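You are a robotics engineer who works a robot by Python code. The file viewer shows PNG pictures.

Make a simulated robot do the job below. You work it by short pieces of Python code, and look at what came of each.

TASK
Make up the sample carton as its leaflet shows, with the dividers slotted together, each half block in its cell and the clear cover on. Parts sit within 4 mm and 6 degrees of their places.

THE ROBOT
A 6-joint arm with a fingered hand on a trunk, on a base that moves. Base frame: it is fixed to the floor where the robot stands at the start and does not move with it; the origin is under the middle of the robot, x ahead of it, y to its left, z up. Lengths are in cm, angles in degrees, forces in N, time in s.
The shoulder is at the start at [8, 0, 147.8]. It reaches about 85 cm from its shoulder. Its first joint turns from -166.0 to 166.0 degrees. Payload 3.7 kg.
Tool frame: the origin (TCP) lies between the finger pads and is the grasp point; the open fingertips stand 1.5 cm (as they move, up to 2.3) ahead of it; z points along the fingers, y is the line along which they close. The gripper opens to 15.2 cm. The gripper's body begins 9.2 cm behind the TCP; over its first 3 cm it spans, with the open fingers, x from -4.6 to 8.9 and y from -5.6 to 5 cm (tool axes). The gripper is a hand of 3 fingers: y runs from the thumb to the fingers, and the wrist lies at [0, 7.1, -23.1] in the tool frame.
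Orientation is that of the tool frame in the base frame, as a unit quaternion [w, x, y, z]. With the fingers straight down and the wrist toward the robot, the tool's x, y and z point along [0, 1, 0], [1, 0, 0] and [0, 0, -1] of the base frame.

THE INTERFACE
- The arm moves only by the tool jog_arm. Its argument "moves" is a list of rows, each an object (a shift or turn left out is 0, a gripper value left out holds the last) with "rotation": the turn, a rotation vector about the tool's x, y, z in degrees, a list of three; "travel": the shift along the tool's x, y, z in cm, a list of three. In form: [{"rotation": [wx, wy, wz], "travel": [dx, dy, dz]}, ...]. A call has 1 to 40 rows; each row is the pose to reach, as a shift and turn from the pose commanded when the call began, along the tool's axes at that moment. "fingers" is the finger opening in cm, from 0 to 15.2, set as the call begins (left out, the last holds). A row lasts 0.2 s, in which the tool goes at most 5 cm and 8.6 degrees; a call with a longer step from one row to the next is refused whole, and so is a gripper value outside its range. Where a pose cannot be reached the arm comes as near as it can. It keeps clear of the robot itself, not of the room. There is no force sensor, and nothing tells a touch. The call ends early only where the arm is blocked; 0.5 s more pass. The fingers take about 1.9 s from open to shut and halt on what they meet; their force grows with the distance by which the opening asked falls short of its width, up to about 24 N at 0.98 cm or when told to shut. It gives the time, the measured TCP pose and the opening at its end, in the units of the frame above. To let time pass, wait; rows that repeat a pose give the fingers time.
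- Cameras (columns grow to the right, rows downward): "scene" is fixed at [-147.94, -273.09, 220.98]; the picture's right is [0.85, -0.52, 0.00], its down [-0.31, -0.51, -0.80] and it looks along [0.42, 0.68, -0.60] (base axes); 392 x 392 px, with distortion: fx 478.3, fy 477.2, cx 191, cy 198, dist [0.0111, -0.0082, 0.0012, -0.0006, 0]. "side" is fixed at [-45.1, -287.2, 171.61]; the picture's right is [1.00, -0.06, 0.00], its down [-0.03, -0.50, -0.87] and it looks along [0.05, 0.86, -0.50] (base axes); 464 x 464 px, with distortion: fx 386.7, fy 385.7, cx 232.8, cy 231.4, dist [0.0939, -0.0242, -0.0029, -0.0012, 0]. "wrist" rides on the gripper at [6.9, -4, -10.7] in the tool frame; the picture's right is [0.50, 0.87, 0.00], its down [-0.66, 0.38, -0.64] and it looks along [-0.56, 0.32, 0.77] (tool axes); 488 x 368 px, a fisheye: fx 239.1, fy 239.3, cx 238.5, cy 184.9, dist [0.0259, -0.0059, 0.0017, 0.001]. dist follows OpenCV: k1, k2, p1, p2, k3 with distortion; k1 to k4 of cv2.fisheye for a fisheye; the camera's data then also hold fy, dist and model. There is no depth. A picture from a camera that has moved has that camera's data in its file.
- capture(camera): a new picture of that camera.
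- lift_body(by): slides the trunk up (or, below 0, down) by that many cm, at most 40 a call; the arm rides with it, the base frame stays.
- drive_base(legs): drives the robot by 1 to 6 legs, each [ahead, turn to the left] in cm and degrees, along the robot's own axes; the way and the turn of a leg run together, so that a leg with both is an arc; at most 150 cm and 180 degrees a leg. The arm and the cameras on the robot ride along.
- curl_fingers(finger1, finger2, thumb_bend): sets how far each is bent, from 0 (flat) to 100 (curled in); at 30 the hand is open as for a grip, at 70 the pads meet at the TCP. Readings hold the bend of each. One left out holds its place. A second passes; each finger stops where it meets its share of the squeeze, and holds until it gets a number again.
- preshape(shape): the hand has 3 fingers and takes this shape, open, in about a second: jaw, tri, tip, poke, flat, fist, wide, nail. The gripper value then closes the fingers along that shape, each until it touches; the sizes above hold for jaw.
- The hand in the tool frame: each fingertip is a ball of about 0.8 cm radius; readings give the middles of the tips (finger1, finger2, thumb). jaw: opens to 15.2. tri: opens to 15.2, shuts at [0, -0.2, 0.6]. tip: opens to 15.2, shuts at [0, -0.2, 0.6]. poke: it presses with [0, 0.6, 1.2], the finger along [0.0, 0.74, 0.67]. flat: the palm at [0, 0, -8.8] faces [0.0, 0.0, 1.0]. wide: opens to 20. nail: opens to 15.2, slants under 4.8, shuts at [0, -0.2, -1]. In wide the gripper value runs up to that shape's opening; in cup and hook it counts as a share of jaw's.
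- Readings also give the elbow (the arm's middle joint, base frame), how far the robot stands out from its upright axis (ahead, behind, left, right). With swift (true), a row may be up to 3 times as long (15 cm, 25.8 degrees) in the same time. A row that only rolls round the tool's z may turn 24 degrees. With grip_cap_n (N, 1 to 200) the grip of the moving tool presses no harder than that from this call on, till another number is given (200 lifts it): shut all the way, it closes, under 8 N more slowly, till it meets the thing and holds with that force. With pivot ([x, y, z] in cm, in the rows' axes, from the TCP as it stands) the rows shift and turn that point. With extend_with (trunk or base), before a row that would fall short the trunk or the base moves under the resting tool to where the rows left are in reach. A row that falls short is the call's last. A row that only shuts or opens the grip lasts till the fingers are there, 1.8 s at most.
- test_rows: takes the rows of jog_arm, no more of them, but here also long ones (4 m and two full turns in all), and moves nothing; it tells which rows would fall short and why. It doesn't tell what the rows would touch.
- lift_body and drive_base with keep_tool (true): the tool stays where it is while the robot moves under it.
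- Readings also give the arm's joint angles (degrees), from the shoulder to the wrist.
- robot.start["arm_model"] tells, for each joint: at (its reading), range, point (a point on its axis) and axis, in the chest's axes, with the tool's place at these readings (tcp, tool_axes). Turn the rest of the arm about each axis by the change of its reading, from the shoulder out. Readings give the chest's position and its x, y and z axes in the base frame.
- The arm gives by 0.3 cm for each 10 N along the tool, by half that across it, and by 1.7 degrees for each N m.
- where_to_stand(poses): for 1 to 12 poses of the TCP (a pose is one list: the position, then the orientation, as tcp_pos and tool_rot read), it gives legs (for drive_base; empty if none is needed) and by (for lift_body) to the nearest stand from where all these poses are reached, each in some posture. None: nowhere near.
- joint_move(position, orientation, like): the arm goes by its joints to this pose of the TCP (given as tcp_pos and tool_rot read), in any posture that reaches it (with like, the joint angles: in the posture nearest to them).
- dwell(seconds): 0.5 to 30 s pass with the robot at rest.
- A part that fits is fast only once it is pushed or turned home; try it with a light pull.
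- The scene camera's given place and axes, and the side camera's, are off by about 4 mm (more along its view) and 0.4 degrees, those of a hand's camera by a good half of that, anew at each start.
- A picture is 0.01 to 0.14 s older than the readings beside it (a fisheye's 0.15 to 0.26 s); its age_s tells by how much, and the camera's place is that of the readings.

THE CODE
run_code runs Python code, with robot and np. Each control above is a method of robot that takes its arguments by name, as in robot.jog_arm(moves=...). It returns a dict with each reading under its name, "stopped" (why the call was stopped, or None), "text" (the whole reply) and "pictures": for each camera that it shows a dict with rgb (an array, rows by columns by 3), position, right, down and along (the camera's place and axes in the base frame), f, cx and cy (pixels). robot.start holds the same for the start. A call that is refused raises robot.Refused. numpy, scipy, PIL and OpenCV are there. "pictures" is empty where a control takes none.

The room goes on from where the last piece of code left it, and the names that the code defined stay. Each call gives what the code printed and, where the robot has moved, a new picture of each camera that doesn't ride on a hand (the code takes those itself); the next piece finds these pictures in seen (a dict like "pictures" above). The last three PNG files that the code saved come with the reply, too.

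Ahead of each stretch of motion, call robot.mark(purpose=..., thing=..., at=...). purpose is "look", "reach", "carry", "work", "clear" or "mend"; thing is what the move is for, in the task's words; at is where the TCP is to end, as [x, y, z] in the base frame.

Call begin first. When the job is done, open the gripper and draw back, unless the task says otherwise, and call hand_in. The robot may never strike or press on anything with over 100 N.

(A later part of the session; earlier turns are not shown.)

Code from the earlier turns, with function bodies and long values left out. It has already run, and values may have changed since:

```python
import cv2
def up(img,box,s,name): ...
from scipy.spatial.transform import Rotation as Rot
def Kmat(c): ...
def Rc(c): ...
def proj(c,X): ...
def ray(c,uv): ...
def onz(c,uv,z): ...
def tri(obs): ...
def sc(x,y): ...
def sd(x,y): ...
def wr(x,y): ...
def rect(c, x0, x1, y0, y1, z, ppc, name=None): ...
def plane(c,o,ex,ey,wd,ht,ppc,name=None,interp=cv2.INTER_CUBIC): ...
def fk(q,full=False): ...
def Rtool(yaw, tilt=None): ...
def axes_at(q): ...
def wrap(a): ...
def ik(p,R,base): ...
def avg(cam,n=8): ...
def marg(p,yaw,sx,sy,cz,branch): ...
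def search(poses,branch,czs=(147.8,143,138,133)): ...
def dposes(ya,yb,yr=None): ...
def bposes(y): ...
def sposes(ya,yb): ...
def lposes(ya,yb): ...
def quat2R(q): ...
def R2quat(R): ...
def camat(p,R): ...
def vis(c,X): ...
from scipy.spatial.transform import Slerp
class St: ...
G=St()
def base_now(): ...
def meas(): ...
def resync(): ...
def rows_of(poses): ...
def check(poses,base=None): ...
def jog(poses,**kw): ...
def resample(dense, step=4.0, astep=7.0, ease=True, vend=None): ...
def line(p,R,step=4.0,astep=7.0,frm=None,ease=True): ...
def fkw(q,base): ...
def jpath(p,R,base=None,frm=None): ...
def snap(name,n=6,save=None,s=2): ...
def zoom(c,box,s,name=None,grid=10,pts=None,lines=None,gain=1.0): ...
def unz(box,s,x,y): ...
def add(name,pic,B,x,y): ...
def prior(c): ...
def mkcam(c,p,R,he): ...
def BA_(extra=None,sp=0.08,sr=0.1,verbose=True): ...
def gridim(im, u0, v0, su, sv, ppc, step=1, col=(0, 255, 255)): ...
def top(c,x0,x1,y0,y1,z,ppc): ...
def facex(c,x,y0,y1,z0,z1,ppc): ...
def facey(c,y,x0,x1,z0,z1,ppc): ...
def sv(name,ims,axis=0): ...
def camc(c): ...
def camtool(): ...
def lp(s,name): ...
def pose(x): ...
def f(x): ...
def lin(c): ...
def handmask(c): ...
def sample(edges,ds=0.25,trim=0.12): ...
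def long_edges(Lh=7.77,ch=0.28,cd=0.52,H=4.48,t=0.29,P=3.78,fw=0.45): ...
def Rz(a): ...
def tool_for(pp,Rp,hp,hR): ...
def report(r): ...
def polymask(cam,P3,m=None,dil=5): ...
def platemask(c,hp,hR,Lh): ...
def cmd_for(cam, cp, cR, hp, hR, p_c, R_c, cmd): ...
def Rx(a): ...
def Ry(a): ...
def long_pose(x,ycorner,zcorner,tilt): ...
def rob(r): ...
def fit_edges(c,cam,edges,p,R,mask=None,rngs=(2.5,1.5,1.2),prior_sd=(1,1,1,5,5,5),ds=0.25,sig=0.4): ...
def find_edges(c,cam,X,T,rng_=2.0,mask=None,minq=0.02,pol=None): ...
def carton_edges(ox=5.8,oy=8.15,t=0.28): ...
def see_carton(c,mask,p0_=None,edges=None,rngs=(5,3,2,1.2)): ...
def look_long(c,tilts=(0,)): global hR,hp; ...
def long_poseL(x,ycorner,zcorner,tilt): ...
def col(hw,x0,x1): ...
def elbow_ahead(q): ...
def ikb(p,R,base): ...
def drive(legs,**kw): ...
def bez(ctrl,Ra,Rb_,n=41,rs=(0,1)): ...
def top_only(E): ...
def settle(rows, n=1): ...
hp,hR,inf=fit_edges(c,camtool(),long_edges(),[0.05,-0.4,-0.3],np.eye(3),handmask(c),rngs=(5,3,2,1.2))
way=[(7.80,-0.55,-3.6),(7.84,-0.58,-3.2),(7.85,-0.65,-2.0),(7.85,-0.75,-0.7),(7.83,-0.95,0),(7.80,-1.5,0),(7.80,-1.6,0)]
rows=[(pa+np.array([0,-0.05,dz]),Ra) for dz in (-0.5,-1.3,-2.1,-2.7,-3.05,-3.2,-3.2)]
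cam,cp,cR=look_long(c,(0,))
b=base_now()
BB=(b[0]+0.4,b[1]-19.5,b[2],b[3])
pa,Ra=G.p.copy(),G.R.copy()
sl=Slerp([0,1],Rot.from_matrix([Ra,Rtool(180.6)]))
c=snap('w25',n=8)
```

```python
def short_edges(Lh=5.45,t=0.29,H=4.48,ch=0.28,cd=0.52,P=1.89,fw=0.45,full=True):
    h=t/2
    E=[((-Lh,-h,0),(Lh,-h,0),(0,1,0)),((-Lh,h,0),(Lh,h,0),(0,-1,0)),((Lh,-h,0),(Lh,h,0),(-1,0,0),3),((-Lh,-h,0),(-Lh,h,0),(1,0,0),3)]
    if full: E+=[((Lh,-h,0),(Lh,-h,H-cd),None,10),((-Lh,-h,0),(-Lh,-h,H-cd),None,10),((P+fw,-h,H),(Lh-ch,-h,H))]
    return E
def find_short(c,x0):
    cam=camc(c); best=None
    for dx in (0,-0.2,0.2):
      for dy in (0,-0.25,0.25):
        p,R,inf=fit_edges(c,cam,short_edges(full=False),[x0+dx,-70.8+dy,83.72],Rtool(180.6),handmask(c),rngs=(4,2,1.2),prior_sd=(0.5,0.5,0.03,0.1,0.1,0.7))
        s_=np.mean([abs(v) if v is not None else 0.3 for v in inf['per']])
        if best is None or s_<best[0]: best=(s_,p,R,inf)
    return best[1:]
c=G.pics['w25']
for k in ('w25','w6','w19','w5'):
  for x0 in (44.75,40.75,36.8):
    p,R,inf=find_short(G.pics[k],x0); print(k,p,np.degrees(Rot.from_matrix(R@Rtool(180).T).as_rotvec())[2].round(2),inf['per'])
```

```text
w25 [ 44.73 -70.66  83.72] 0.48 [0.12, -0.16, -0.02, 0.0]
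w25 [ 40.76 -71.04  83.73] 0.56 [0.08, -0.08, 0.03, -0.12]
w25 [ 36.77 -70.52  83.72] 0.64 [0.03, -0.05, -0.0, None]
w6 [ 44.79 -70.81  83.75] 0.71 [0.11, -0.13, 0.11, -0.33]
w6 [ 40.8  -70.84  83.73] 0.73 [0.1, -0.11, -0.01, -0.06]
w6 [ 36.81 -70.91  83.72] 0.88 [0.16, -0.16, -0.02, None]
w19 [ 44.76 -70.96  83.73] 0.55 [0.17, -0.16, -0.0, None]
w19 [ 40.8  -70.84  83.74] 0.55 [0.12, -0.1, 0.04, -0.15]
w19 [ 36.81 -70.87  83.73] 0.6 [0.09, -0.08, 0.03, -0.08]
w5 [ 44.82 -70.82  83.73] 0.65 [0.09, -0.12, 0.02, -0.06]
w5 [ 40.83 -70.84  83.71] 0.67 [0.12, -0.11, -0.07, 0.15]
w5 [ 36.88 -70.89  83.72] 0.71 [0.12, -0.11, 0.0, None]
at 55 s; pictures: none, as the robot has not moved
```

```python
def look_short_inhand(c,p0_,R0_):
    best=None
    for du in (0,-0.2,0.2,-0.4,0.4):
      for a in (0,-2.5,2.5):
        t=fit_edges(c,camtool(),short_edges(),np.array(p0_)+[du,0,0],Ry(a)@R0_,handmask(c),rngs=(4,3,2,1.2),prior_sd=(1,0.15,0.5,4,4,4))
        s_=np.mean([abs(v) if v is not None else 0.5 for v in t[2]['per']])
        if best is None or s_<best[0]: best=(s_,)+t
    _,p,R,inf=best; print('in hand',p,np.degrees(Rot.from_matrix(R).as_rotvec()),round(inf['mad'],2),inf['per'],inf['sd'])
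    return p,R,inf
def pick_short(x0,y0,name):
    Rg=Rtool(180.6); pg=np.array([x0,y0,83.72])+0.38*Rg[:,1]
    robot.mark(purpose='reach',thing='short divider',at=[float(v) for v in pg])
    far=np.linalg.norm((G.p-pg)[:2])
    if far<4: rows=resample(bez([G.p,pg+[0,0,4],pg+[0,0,2],pg],G.R,Rg,rs=(0,0.6)),step=1.5)
    else: rows=resample(bez([G.p,G.p+[0,0,1],pg+[0,0,7],pg+[0,0,7],pg+[0,0,2.5]],G.R,Rg,rs=(0.0,0.85)),step=3.2,astep=8)+line(pg,Rg,frm=(pg+[0,0,2.5],Rg),step=1.0,ease=False)
    print(len(rows),check(rows)); jog(rows,fingers=2.6)
    jog([(pg,Rg)],fingers=0,grip_cap_n=15); print(G.last['fingertips'])
    return snap(name,n=6)
c=pick_short(44.75,-70.8,'s1a')
hp,hR,inf=look_short_inhand(c,[0,-0.42,-0.1],np.eye(3))
cc=camtool(); cc['rgb']=c['rgb']; zoom(cc,(160,30,345,250),5,'a.png',lines=inf['lines']);
```

```text
6 17.272196809724544
t 56.3 stopped None tcp [ 44.38 -70.68  83.71] err [ 0.01  0.12 -0.01] rot err [-0.16  0.16  0.05] open 2.68 bend [63.0, 63.0, 63.0] q [-56.5, -10.7, 0.0, 93.4, 26.6, -50.8, 135.9] cz 147.83
t 57.6 stopped None tcp [ 44.39 -70.69  83.73] err [0.02 0.11 0.01] rot err [-0.16  0.16  0.05] open 0.39 bend [69.0, 69.0, 68.0] q [-56.5, -10.7, 0.0, 93.5, 26.6, -50.8, 135.9] cz 147.83
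[[0.71, 0.51, 0.64], [-1.06, 0.51, 0.57], [-0.05, -1.35, 0.69]]
in hand [ 0.27 -0.46 -0.28] [ 0.97  2.1  -0.23] 0.09 [0.04, -0.03, -0.09, -0.02, -0.05, -0.02, 0.12] [0.01 0.02 0.05 0.17 0.39 0.13]
at 58 s; pictures: scene, side, a.png
```

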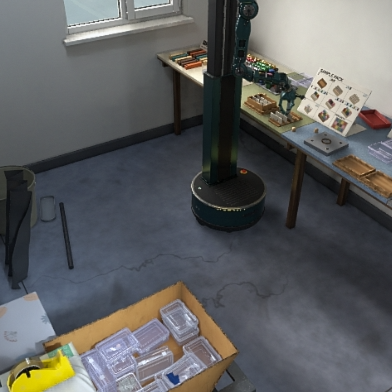

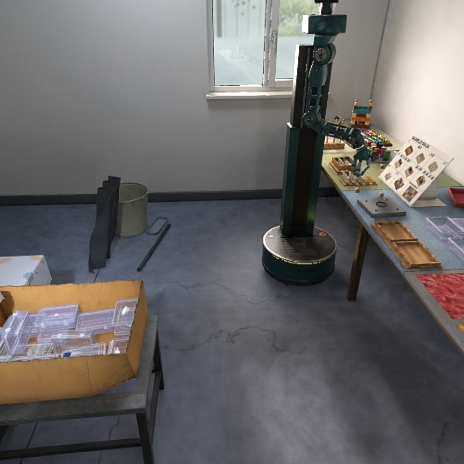

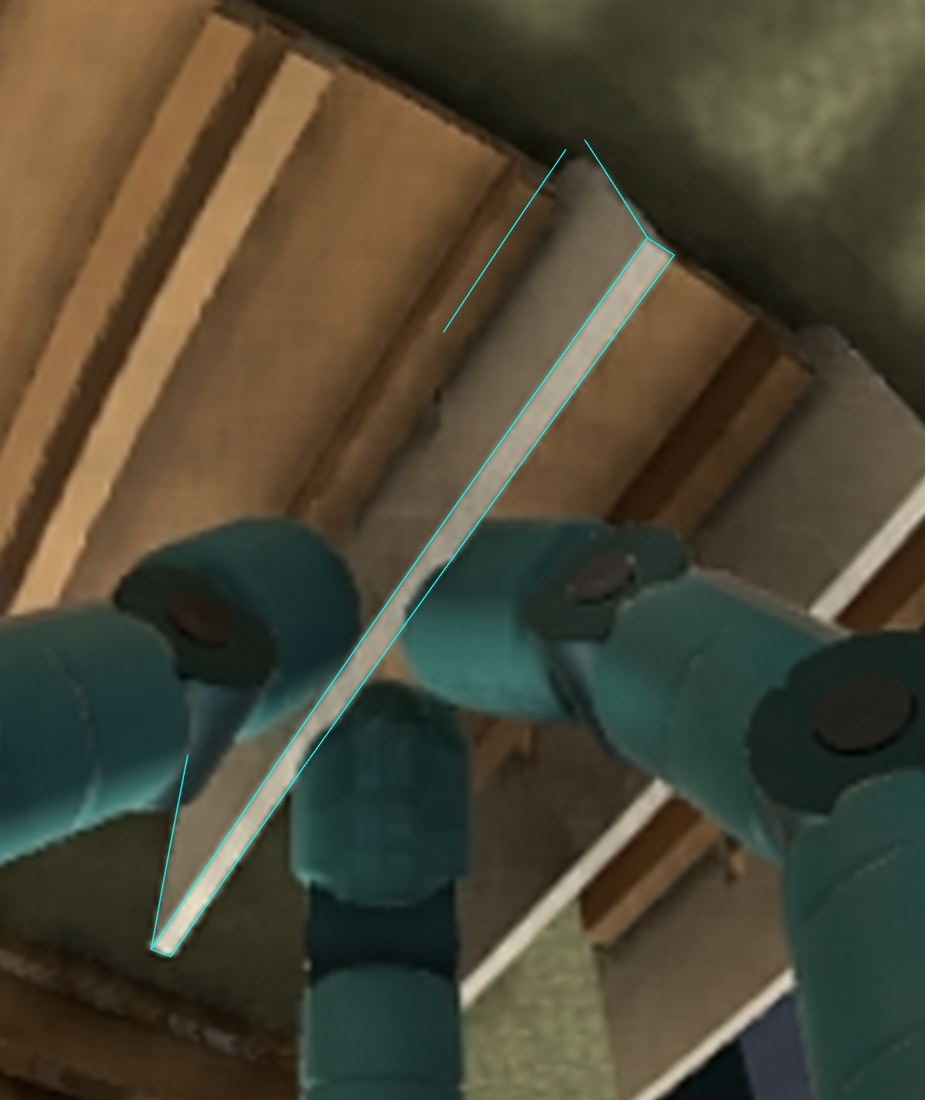

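```python
for Lh in (5.4,5.45,5.5,5.55):
    p,R,inf=fit_edges(c,camtool(),short_edges(Lh=Lh)[:6],[0.15,-0.42,-0.1],np.eye(3),handmask(c),rngs=(4,3,2,1.2),prior_sd=(1,0.3,0.5,3,0.1,4)); print(Lh,p,np.degrees(Rot.from_matrix(R).as_rotvec()),inf['per'])
CP=np.array([43.04,-48.25,84.13]); CY=0.55
def carry_short(yc,hp,hR,name):
    pt,Rt=tool_for(CP+Rz(CY)@[0,yc,4.48+0.9],Rtool(270+CY),hp,hR)
    robot.mark(purpose='carry',thing='short divider',at=[float(pt[0]),float(pt[1]),84.9])
    up1=G.p+[0,0,3.5]
    dense=[(G.p+[0,0,z],G.R) for z in np.linspace(0,3.5,8)][:-1]+bez([up1,up1+[0,0,4.2],up1+[0,2,3.8],pt+[0,-3,1.5],pt+[0,0,1.2],pt],G.R,Rt,n=61,rs=(0.12,0.92))
    rows=settle(resample(dense,step=2.8,astep=8)); print(len(rows),check(rows))
    tx=robot.test_rows(moves=rows_of(rows))['text']
    if not tx.startswith('every'): print(tx); return None
    jog(rows); print(G.last['fingertips'])
    return snap(name,n=8)
c=carry_short(3.78,np.array([0.15,-0.4,-0.15]),np.eye(3),'s1b')
hp,hR,inf=look_short_inhand(c,[0.15,-0.42,-0.15],np.eye(3))
cc=camtool(); cc['rgb']=c['rgb']; zoom(cc,(130,0,420,300),4,'a.png'); zoom(cc,(160,30,345,250),5,'b.png',lines=inf['lines']);
```

```text
5.4 [ 0.35 -0.43 -0.2 ] [ 0.27 -0.01  0.48] [0.06, -0.06, -0.44, 0.0, -0.04, 0.03]
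5.45 [ 0.3 -0.4 -0.1] [ 0.29 -0.01  0.48] [0.08, -0.08, -0.46, 0.02, -0.04, 0.02]
5.5 [ 0.23 -0.37 -0.01] [ 0.32 -0.01  0.48] [0.1, -0.12, -0.44, 0.03, -0.01, -0.02]
5.55 [ 0.17 -0.34  0.09] [ 0.33 -0.01  0.48] [0.12, -0.15, -0.44, 0.05, 0.01, -0.02]
17 18.20663108244385
t 61.5 stopped None tcp [ 42.9  -44.83  89.42] err [0.04 0.04 0.06] rot err [ 0.   -0.11 -0.09] open 0.31 bend [71.0, 71.0, 68.0] q [-104.1, -7.2, 0.0, 102.5, 38.5, -84.5, 104.8] cz 147.83
[[0.58, 0.32, 0.53], [-0.64, 0.42, 0.49], [-0.03, -1.19, 0.56]]
in hand [ 0.16 -0.43 -0.15] [-1.78  0.8  -0.64] 0.07 [0.93, -0.04, 0.0, 0.02, -0.02, 0.06, 0.01] [0.01 0.01 0.03 0.13 0.26 0.1 ]
at 61 s; pictures: scene, side, a.png, b.png
```

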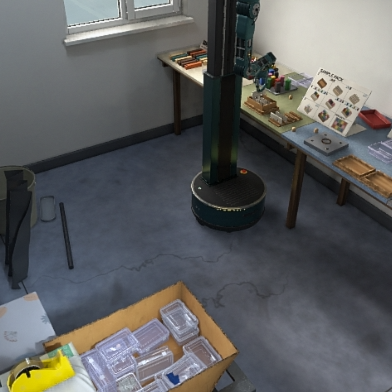

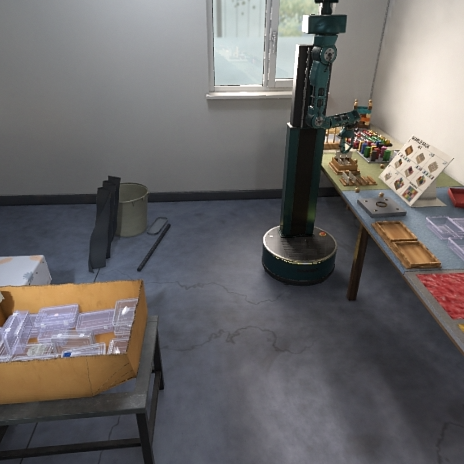

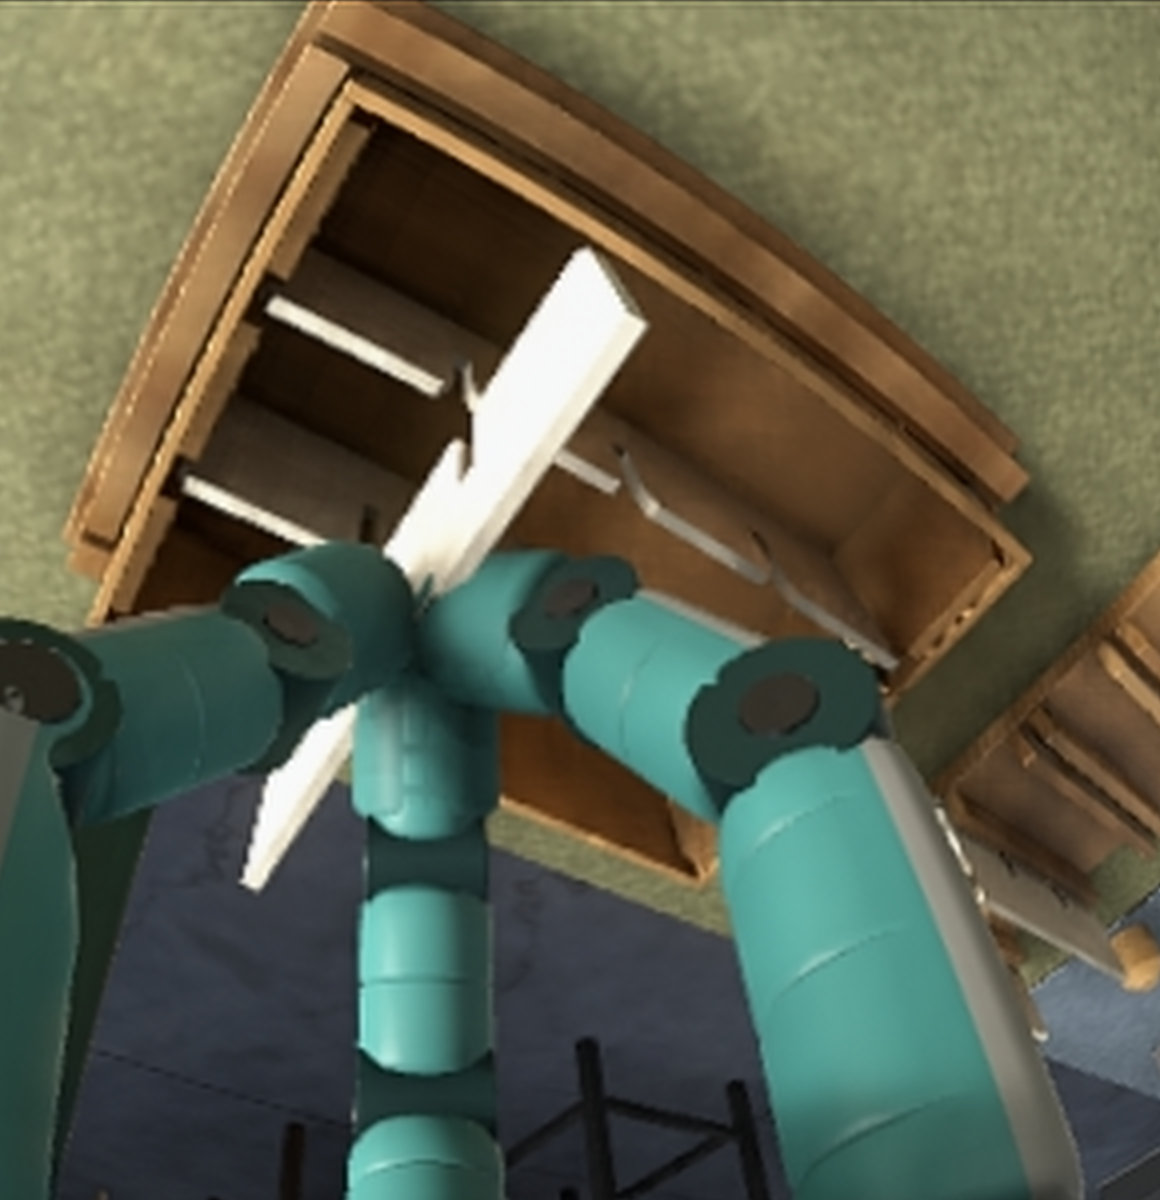

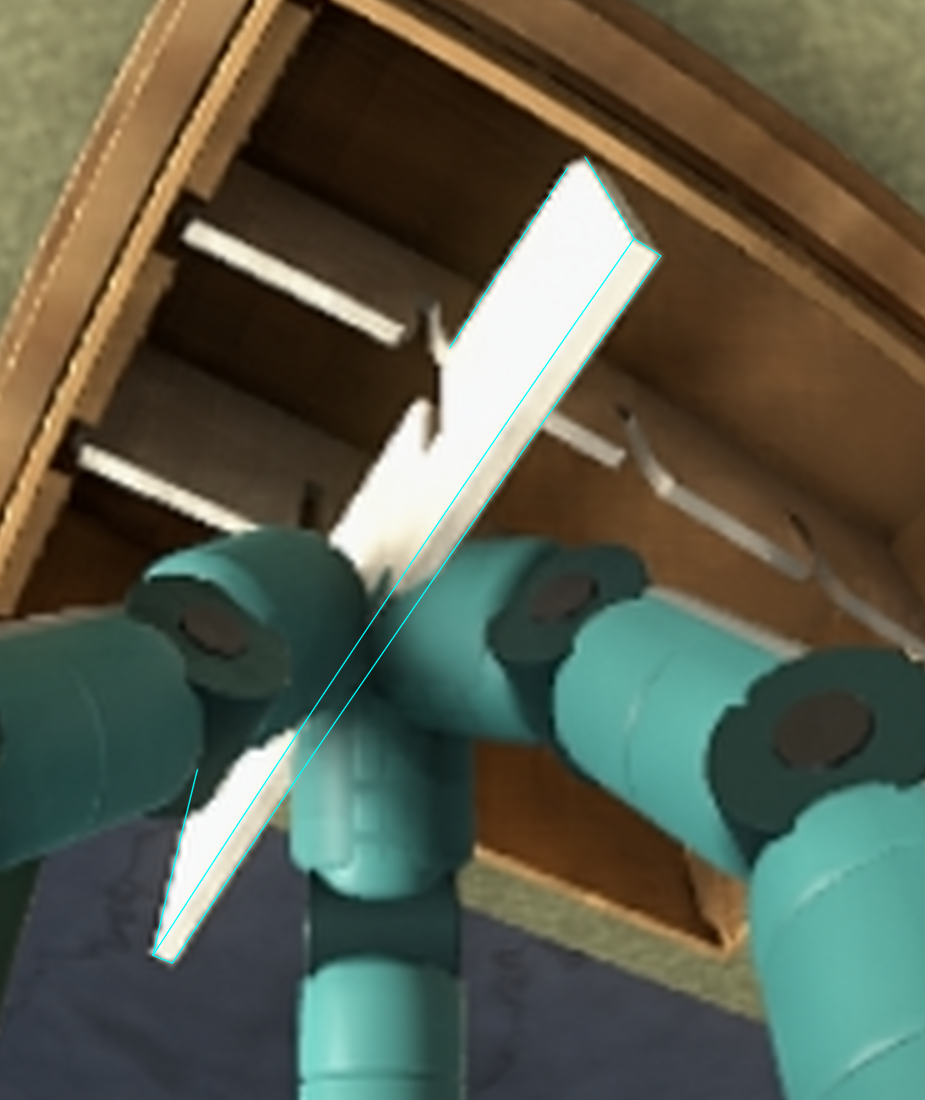

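```python
def short_edges(Lh=5.47,t=0.3,H=4.48,ch=0.28,cd=0.52,P=1.89,fw=0.45,full=True,sun=True):
    h=t/2
    E=[((-Lh,-h,0),(Lh,-h,0),(0,-1,0) if (sun and full) else (0,1,0)),((-Lh,h,0),(Lh,h,0),(0,-1,0)),((Lh,-h,0),(Lh,h,0),(-1,0,0),3),((-Lh,-h,0),(-Lh,h,0),(1,0,0),3)]
    if full: E+=[((Lh,-h,0),(Lh,-h,H-cd),(-1,0,0),10),((-Lh,-h,0),(-Lh,-h,H-cd),(1,0,0),10),((P+fw,-h,H),(Lh-ch,-h,H),(0,0,-1)),((-0.6,-h,H),(P-fw,-h,H),(0,0,-1))]
    return E
def carton_edges2(ox=5.8,oy=8.12,t=0.28):
    ix,iy=ox-t,oy-t
    return [((ox,-oy,0),(ox,oy,0),(-1,0,0)),((ix,-iy,0),(ix,iy,0),(1,0,0)),((-ox,-oy,0),(-ox,oy,0),(2,0,0)),((-ix,-iy,0),(-ix,iy,0),(-1,0,0)),
            ((-ox,-oy,0),(ox,-oy,0),(0,2,0)),((-ox,oy,0),(ox,oy,0),(0,-1,0))]
def look_short(c,p0_,R0_):
    global hp,hR
    hp,hR,inf=look_short_inhand(c,p0_,R0_); l1=inf['lines']
    m=platemask(c,hp,hR,5.5)
    cam,cp,cR,inf=see_carton(c,m,edges=carton_edges2()); print('carton',cp,np.degrees(Rot.from_matrix(cR).as_rotvec()),round(inf['mad'],2),inf['per'])
    L_=inf['lines']
    for x in (1.89,-1.89):
        E=top_only(long_edges())
        p,R,i2=fit_edges(c,cam,E,cp+cR@[x,0,-0.15],cR@Rtool(180),m,rngs=(2.5,1.5,1.2),prior_sd=(0.2,0.2,0.02,0.02,0.02,0.1)); print(' long',cR.T@(p-cp),i2['per'][8:]); L_=L_+i2['lines']
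    Pp=cam['p']+cam['Rt']@hp; PR=cam['Rt']@hR
    print('slots',[cR.T@(Pp+PR@[u,0,4.48]-cp) for u in (1.89,-1.89)],'top',cR.T@(Pp-cp),np.degrees(Rot.from_matrix(cR.T@PR@Rtool(270).T).as_rotvec()),'tcp',cR.T@(cam['p']-cp))
    zoom(cam,(130,0,420,300),4,'a.png',lines=L_+[(cam['p']+cam['Rt']@a,cam['p']+cam['Rt']@b_) for a,b_ in l1])
    return cam,cp,cR
cam,cp,cR=look_short(c,[0.15,-0.42,-0.15],np.eye(3))
ct=camtool(); ct['rgb']=c['rgb']
sv('b.png',[gridim(plane(ct,hp+hR@[-6,-0.15,-0.5],hR[:,0],hR[:,2],12.5,6,80,None,cv2.INTER_LANCZOS4),-6,-0.5,1,1,80)])
```

```text
in hand [ 0.13 -0.39 -0.09] [-1.41  0.62 -0.56] 0.26 [-0.32, 0.47, 0.09, -0.03, 0.03, 0.17, 0.02, -0.01] [0.01 0.01 0.04 0.11 0.28 0.1 ]
carton [ 43.12 -48.08  84.22] [0.04 0.29 0.64] 0.12 [-0.03, 0.0, 0.2, 0.05, 0.2, -0.06]
 long [ 1.91  0.01 -0.16] [0.03, 0.18, None, -0.05, 0.02, -0.41]
 long [-1.89 -0.04 -0.15] [0.0, None, None, None, None, None]
slots [array([1.9 , 3.61, 0.8 ]), array([-1.88,  3.58,  0.74])] top [-0.06  3.71  5.25] [-1.52 -0.94  0.36] tcp [-0.19  3.33  5.16]
at 61 s; pictures: a.png, b.png
```

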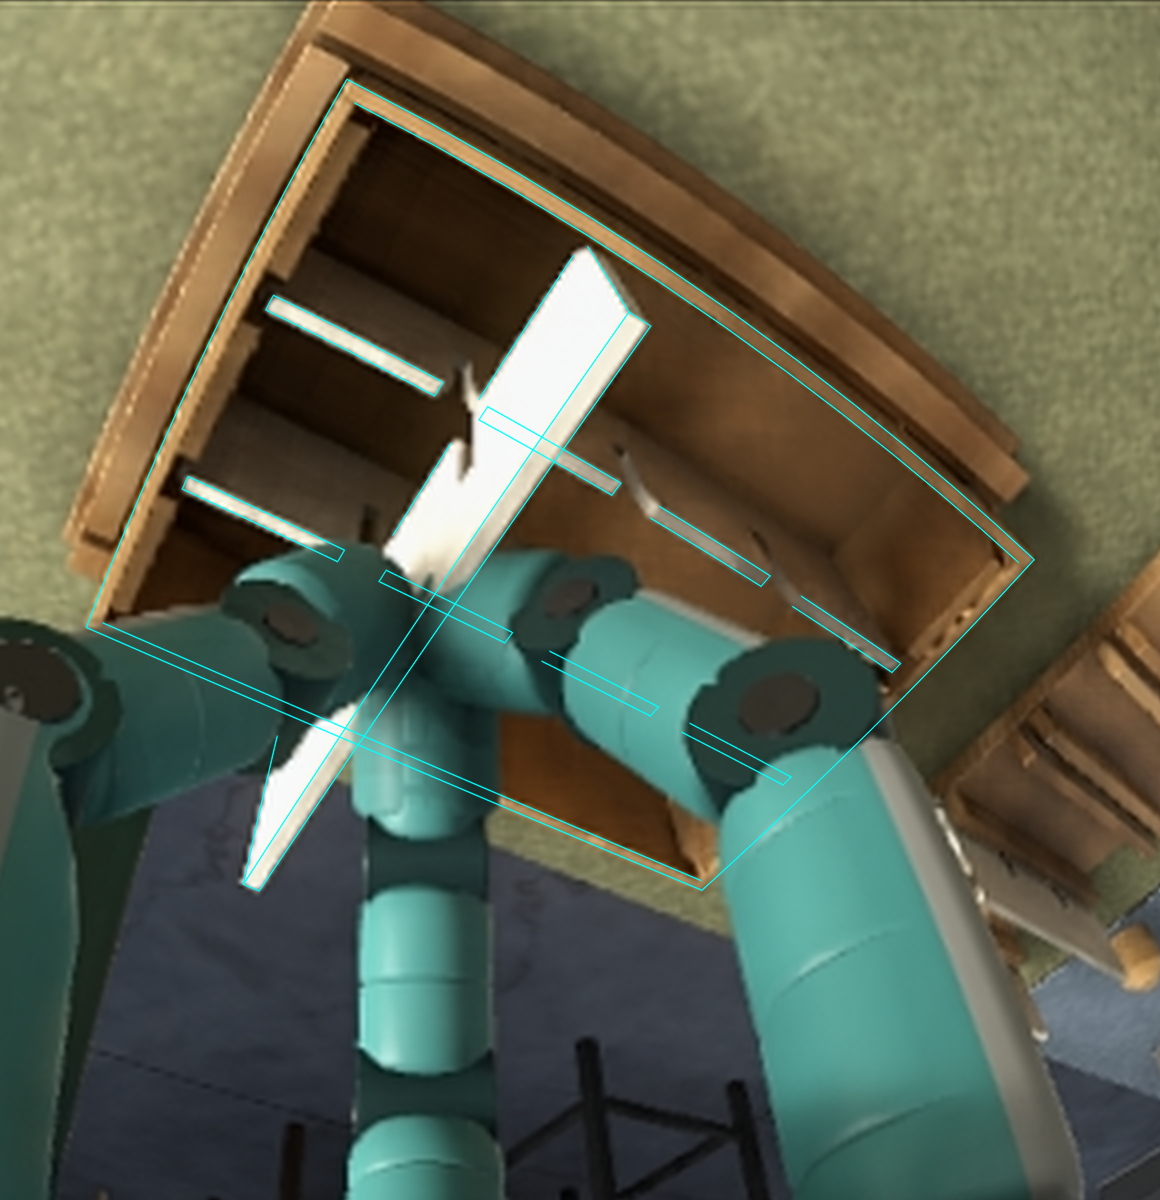

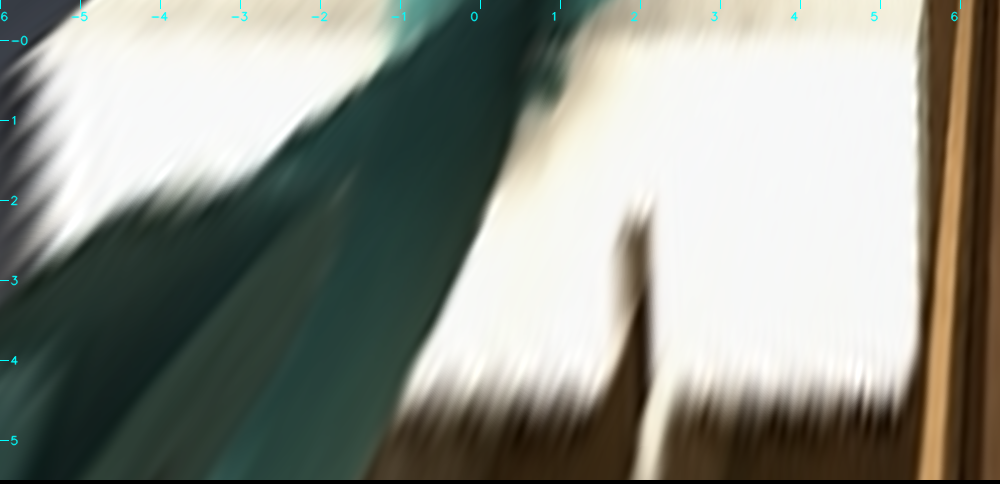

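```python
def insert_short(c,cam,cp,cR,yc,name):
    robot.mark(purpose='work',thing='short divider',at=[float(cp[0]),float(cp[1]+yc-0.4),85.1])
    ztop_end=0.92-hp[2]
    rows=[cmd_for(cam,cp,cR,hp,hR,[0,yc,z],Rtool(270),c['cmd']) for z in (4.95,4.55,4.05,3.5,2.7,1.9,1.3,ztop_end,ztop_end)]
    print(check(rows)); jog(rows)
    return snap(name,n=6)
c=insert_short(c,cam,cp,cR,3.78,'s1c')
cam,cp,cR=look_short(c,hp,hR)
```

```text
24.907098601848077
t 63.8 stopped None tcp [ 42.82 -44.76  84.96] err [-0.07  0.04 -0.15] rot err [-0.02 -0.15  0.05] open 0.38 bend [71.0, 71.0, 68.0] q [-102.9, -5.9, 0.0, 91.2, 41.3, -77.9, 97.7] cz 147.83
in hand [ 0.11 -0.34  0.03] [-1.44 -0.36  0.03] 0.27 [-0.28, 0.55, 0.04, -0.05, -0.03, 0.13, 0.03, -0.04] [0.01 0.01 0.04 0.12 0.31 0.11]
carton [ 43.11 -48.13  84.13] [0.13 0.39 0.51] 0.09 [0.0, -0.03, 0.19, -0.02, 0.25, -0.04]
 long [ 1.91  0.11 -0.16] [0.11, None, None, None, None, -0.33]
 long [-1.89  0.12 -0.17] [0.36, None, None, -0.17, -0.24, None]
slots [array([ 1.74,  3.87, -3.69]), array([-2.04,  3.89, -3.64])] top [-0.1   3.88  0.81] [-0.06  0.72 -0.28] tcp [-0.21  3.55  0.83]
at 64 s; pictures: scene, side, a.png
```

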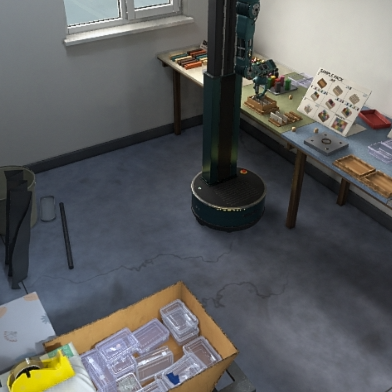

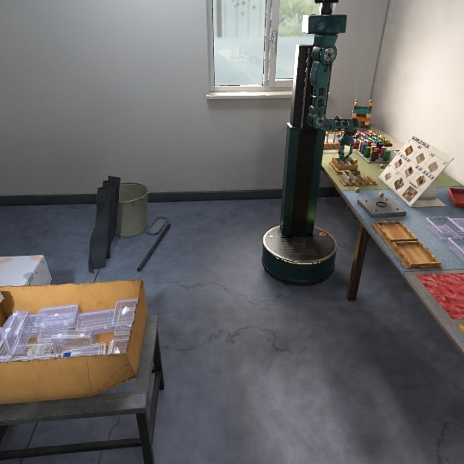

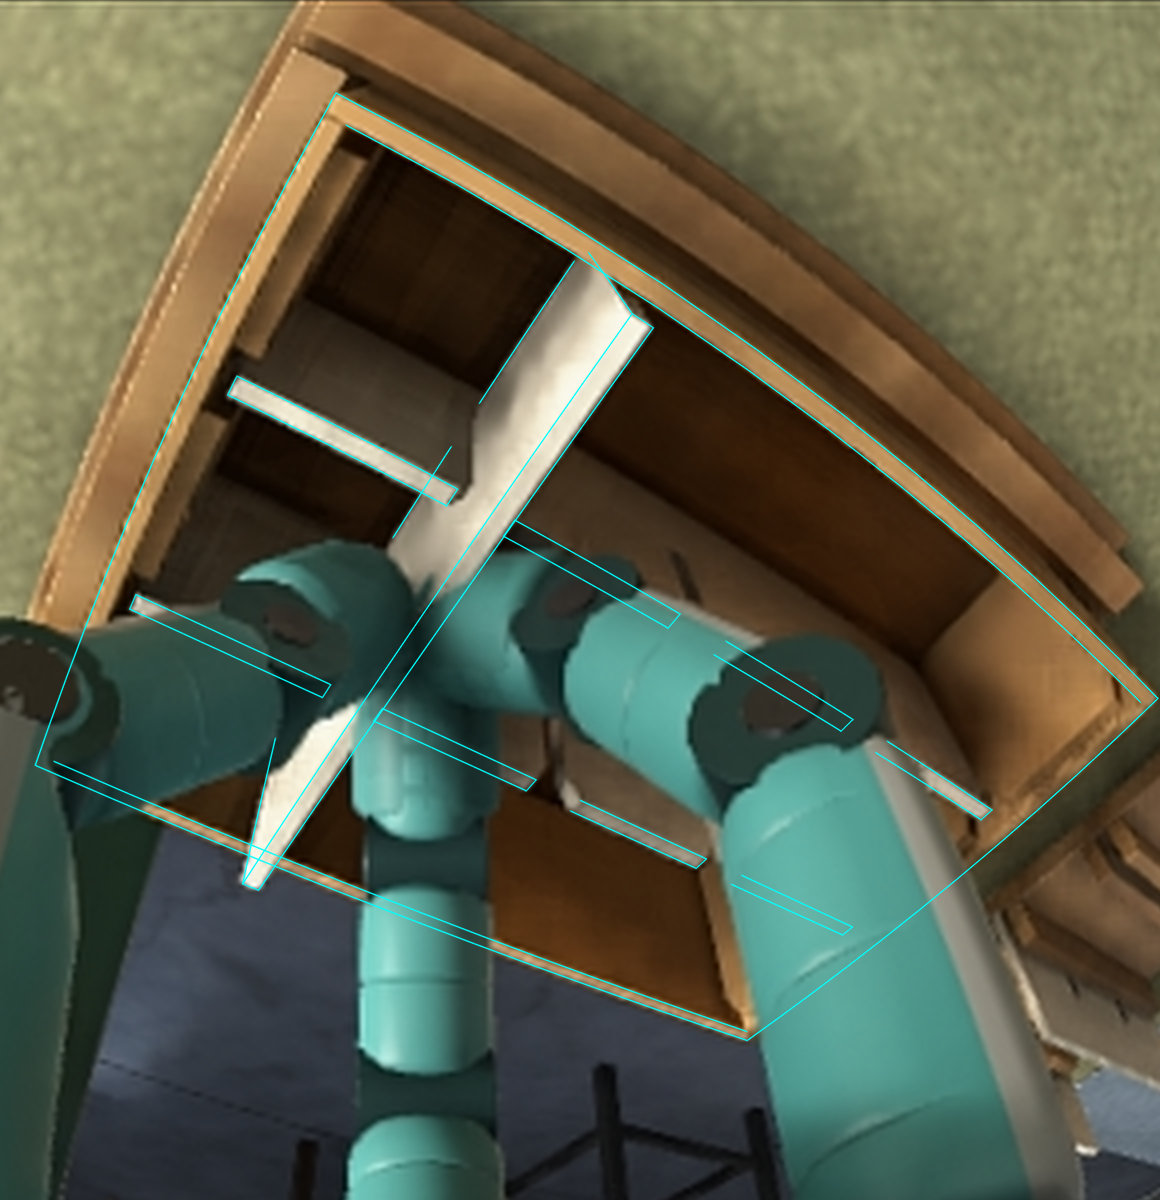

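```python
def release_short(yc,name):
    pa,Ra=G.p.copy(),G.R.copy()
    robot.mark(purpose='clear',thing='short divider',at=[float(v) for v in pa+[0,0,2.2]])
    jog([(pa+[0,0,0.15],Ra),(pa+[0,0,0.7],Ra),(pa+[0,0,1.6],Ra),(pa+[0,0,2.1],Ra),(pa+[0,0,2.2],Ra)],fingers=1.5)
    c=snap(name,n=6); m=handmask(c)
    cam,cp,cR,inf=see_carton(c,m,edges=carton_edges2()); print('carton',cp,np.degrees(Rot.from_matrix(cR).as_rotvec()),round(inf['mad'],2),inf['per'])
    best=None
    for z in (-0.15,0.3,0.8):
        p,R,i2=fit_edges(c,cam,short_edges(full=False),cp+cR@[0,yc+0.05,z],cR@Rtool(270),m,rngs=(4,2.5,1.5,1.2),prior_sd=(0.05,0.08,0.5,0.02,1,0.5))
        s_=np.mean([abs(v) if v is not None else 0.5 for v in i2['per']])
        if best is None or s_<best[0]: best=(s_,p,R,i2)
    _,p,R,i2=best; print(' short',cR.T@(p-cp),np.degrees(Rot.from_matrix(cR.T@R@Rtool(270).T).as_rotvec()),i2['per'])
    zoom(cam,(130,0,420,300),4,'a.png',lines=i2['lines'])
    return c
c=release_short(3.78,'s1d')
```

```text
t 65.2 stopped None tcp [ 42.79 -44.83  87.34] err [-0.1  -0.03  0.03] rot err [-0.02 -0.15  0.05] open 1.36 bend [66.0, 67.0, 67.0] q [-102.9, -6.7, 0.0, 97.2, 40.8, -81.8, 101.1] cz 147.83
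carton [ 43.15 -48.32  84.22] [0.15 0.3  0.51] 0.09 [-0.03, -0.0, 0.19, -0.03, 0.27, -0.09]
 short [-0.01  4.    0.39] [-0.   -0.59 -0.64] [0.09, -0.04, -0.03, -0.01]
at 65 s; pictures: scene, side, a.png
```

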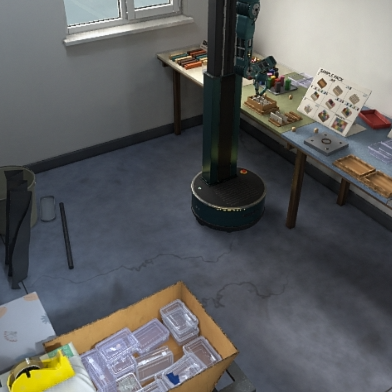

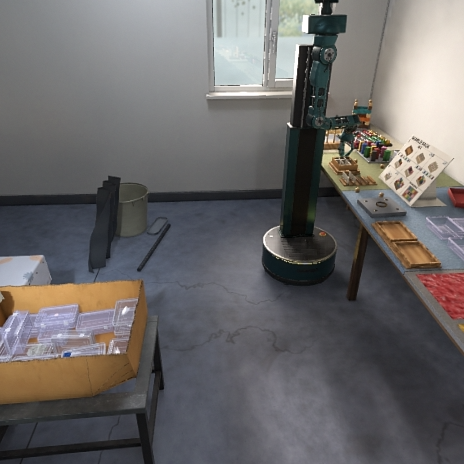

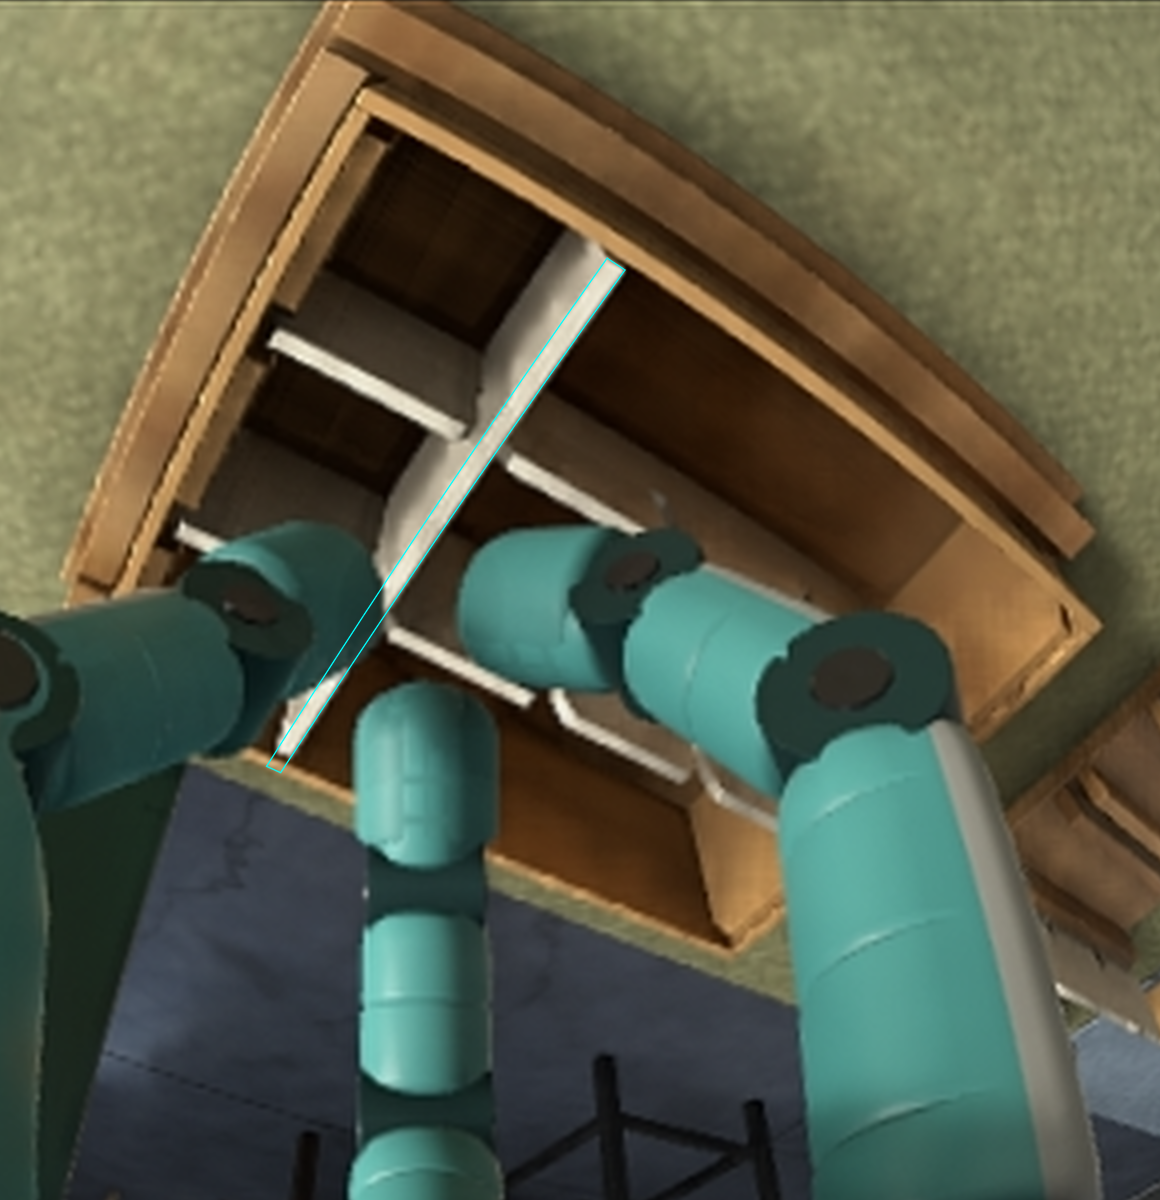

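```python
cam,cp,cR,inf=see_carton(c,handmask(c),edges=carton_edges2())
uv=unz((130,0,420,300),4,284,757); dd=cR.T@ray(cam,uv)[0]; o=cR.T@(cam['position']-cp); print('far end',o+dd*(-5.46-o[0])/dd[0])
def goto_pick_short(x0,y0,name):
    Rg=Rtool(180.6); pg=np.array([x0,y0,83.68])+0.38*Rg[:,1]
    robot.mark(purpose='reach',thing='short divider',at=[float(v) for v in pg])
    rows=resample(bez([G.p,G.p+[0,-1,2],pg+[2,4,6.5],pg+[0,0,6],pg+[0,0,2.2]],G.R,Rg,rs=(0.0,0.88)),step=3.2,astep=8)+line(pg,Rg,frm=(pg+[0,0,2.2],Rg),step=1.1,ease=False)
    print(len(rows),check(rows))
    tx=robot.test_rows(moves=rows_of(rows))['text']
    if not tx.startswith('every'): print(tx); return None
    jog(rows,fingers=2.6)
    jog([(pg,Rg)],fingers=0,grip_cap_n=15); print(G.last['fingertips'])
    return snap(name,n=4)
c=goto_pick_short(40.78,-70.9,'s2a')
p,R,inf=fit_edges(c,camtool(),short_edges(sun=False)[:6],[0.1,-0.42,-0.1],np.eye(3),handmask(c),rngs=(5,3,2,1.2),prior_sd=(1,0.3,0.5,3,0.1,4)); print(p,np.degrees(Rot.from_matrix(R).as_rotvec()),inf['per'])
cc=camtool(); cc['rgb']=c['rgb']; zoom(cc,(160,30,345,250),4,'a.png',lines=inf['lines']);
```

```text
far end [-5.46  3.91 -0.09]
15 12.018199617591476
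t 68.6 stopped None tcp [ 40.32 -70.87  83.76] err [-0.08  0.03  0.08] rot err [0.   0.   0.05] open 2.52 bend [63.0, 64.0, 64.0] q [-49.6, -15.9, 0.0, 97.7, 30.9, -53.2, 127.7] cz 147.83
t 69.9 stopped None tcp [ 40.34 -70.86  83.78] err [-0.06  0.04  0.1 ] rot err [0.   0.   0.05] open 0.37 bend [68.0, 69.0, 69.0] q [-49.7, -15.9, 0.0, 97.7, 31.0, -53.2, 127.7] cz 147.83
[[0.97, 0.56, 0.65], [-0.73, 0.45, 0.69], [0.03, -1.18, 0.7]]
[ 0.19 -0.31 -0.08] [ 1.89 -0.02  0.33] [0.0, 0.01, -0.18, -0.04, -0.06, -0.07]
at 70 s; pictures: scene, side, a.png
```

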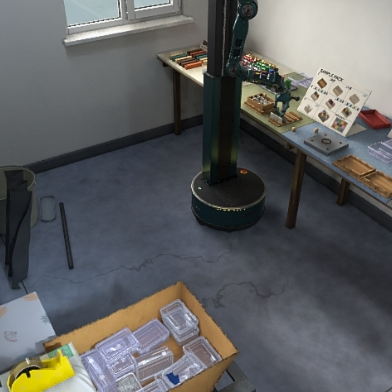

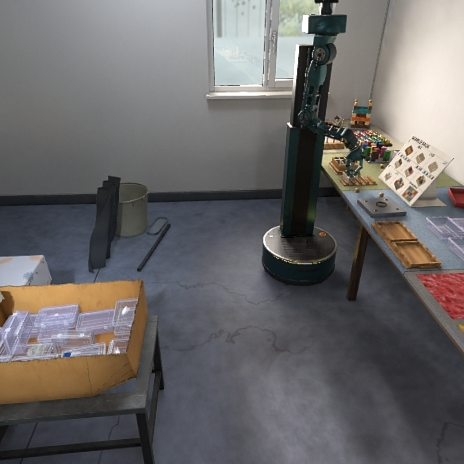

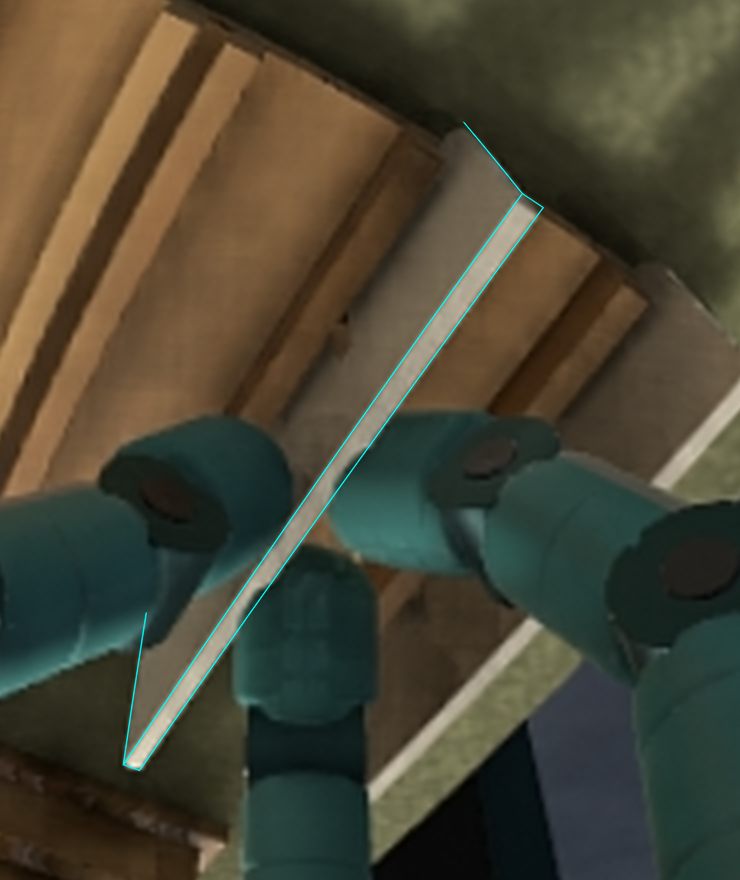

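```python
CP=np.array([43.12,-48.15,84.17])
c=carry_short(0.0,np.array([0.1,-0.38,-0.1]),Rx(-1.2),'s2b')
cam,cp,cR=look_short(c,[0.1,-0.38,-0.1],Rx(-1))
```

```text
17 11.495270006593199
t 73.5 stopped None tcp [ 42.9  -48.5   89.29] err [-0.12  0.03 -0.15] rot err [ 0.06 -0.46 -0.21] open 0.37 bend [71.0, 71.0, 69.0] q [-95.2, -8.6, 0.0, 103.5, 40.9, -89.5, 97.5] cz 147.83
[[0.67, 0.37, 0.47], [-0.62, 0.38, 0.5], [0.0, -1.01, 0.58]]
in hand [-0.61 -0.13  0.55] [-0.7  -1.98  0.3 ] 0.19 [-0.19, 0.24, None, -0.02, -0.03, 0.06, 0.02, 0.03] [0.04 0.04 0.12 0.21 0.97 0.3 ]
carton [ 43.1  -47.98  84.14] [-0.   -0.21  0.55] 0.1 [0.0, 0.08, -0.07, -0.25, -0.2, 0.13]
 long [ 1.93 -0.07 -0.17] [0.97, 0.55, 0.01, -0.06, -0.25, -0.78]
 long [-1.85 -0.09 -0.15] [0.15, -0.05, -1.05, None, None, None]
slots [array([ 0.99, -0.17,  0.06]), array([-2.79, -0.14,  0.18])] top [-0.76 -0.2   4.6 ] [ 0.53  1.8  -0.47] tcp [-0.15 -0.35  5.15]
at 74 s; pictures: scene, side, a.png
```

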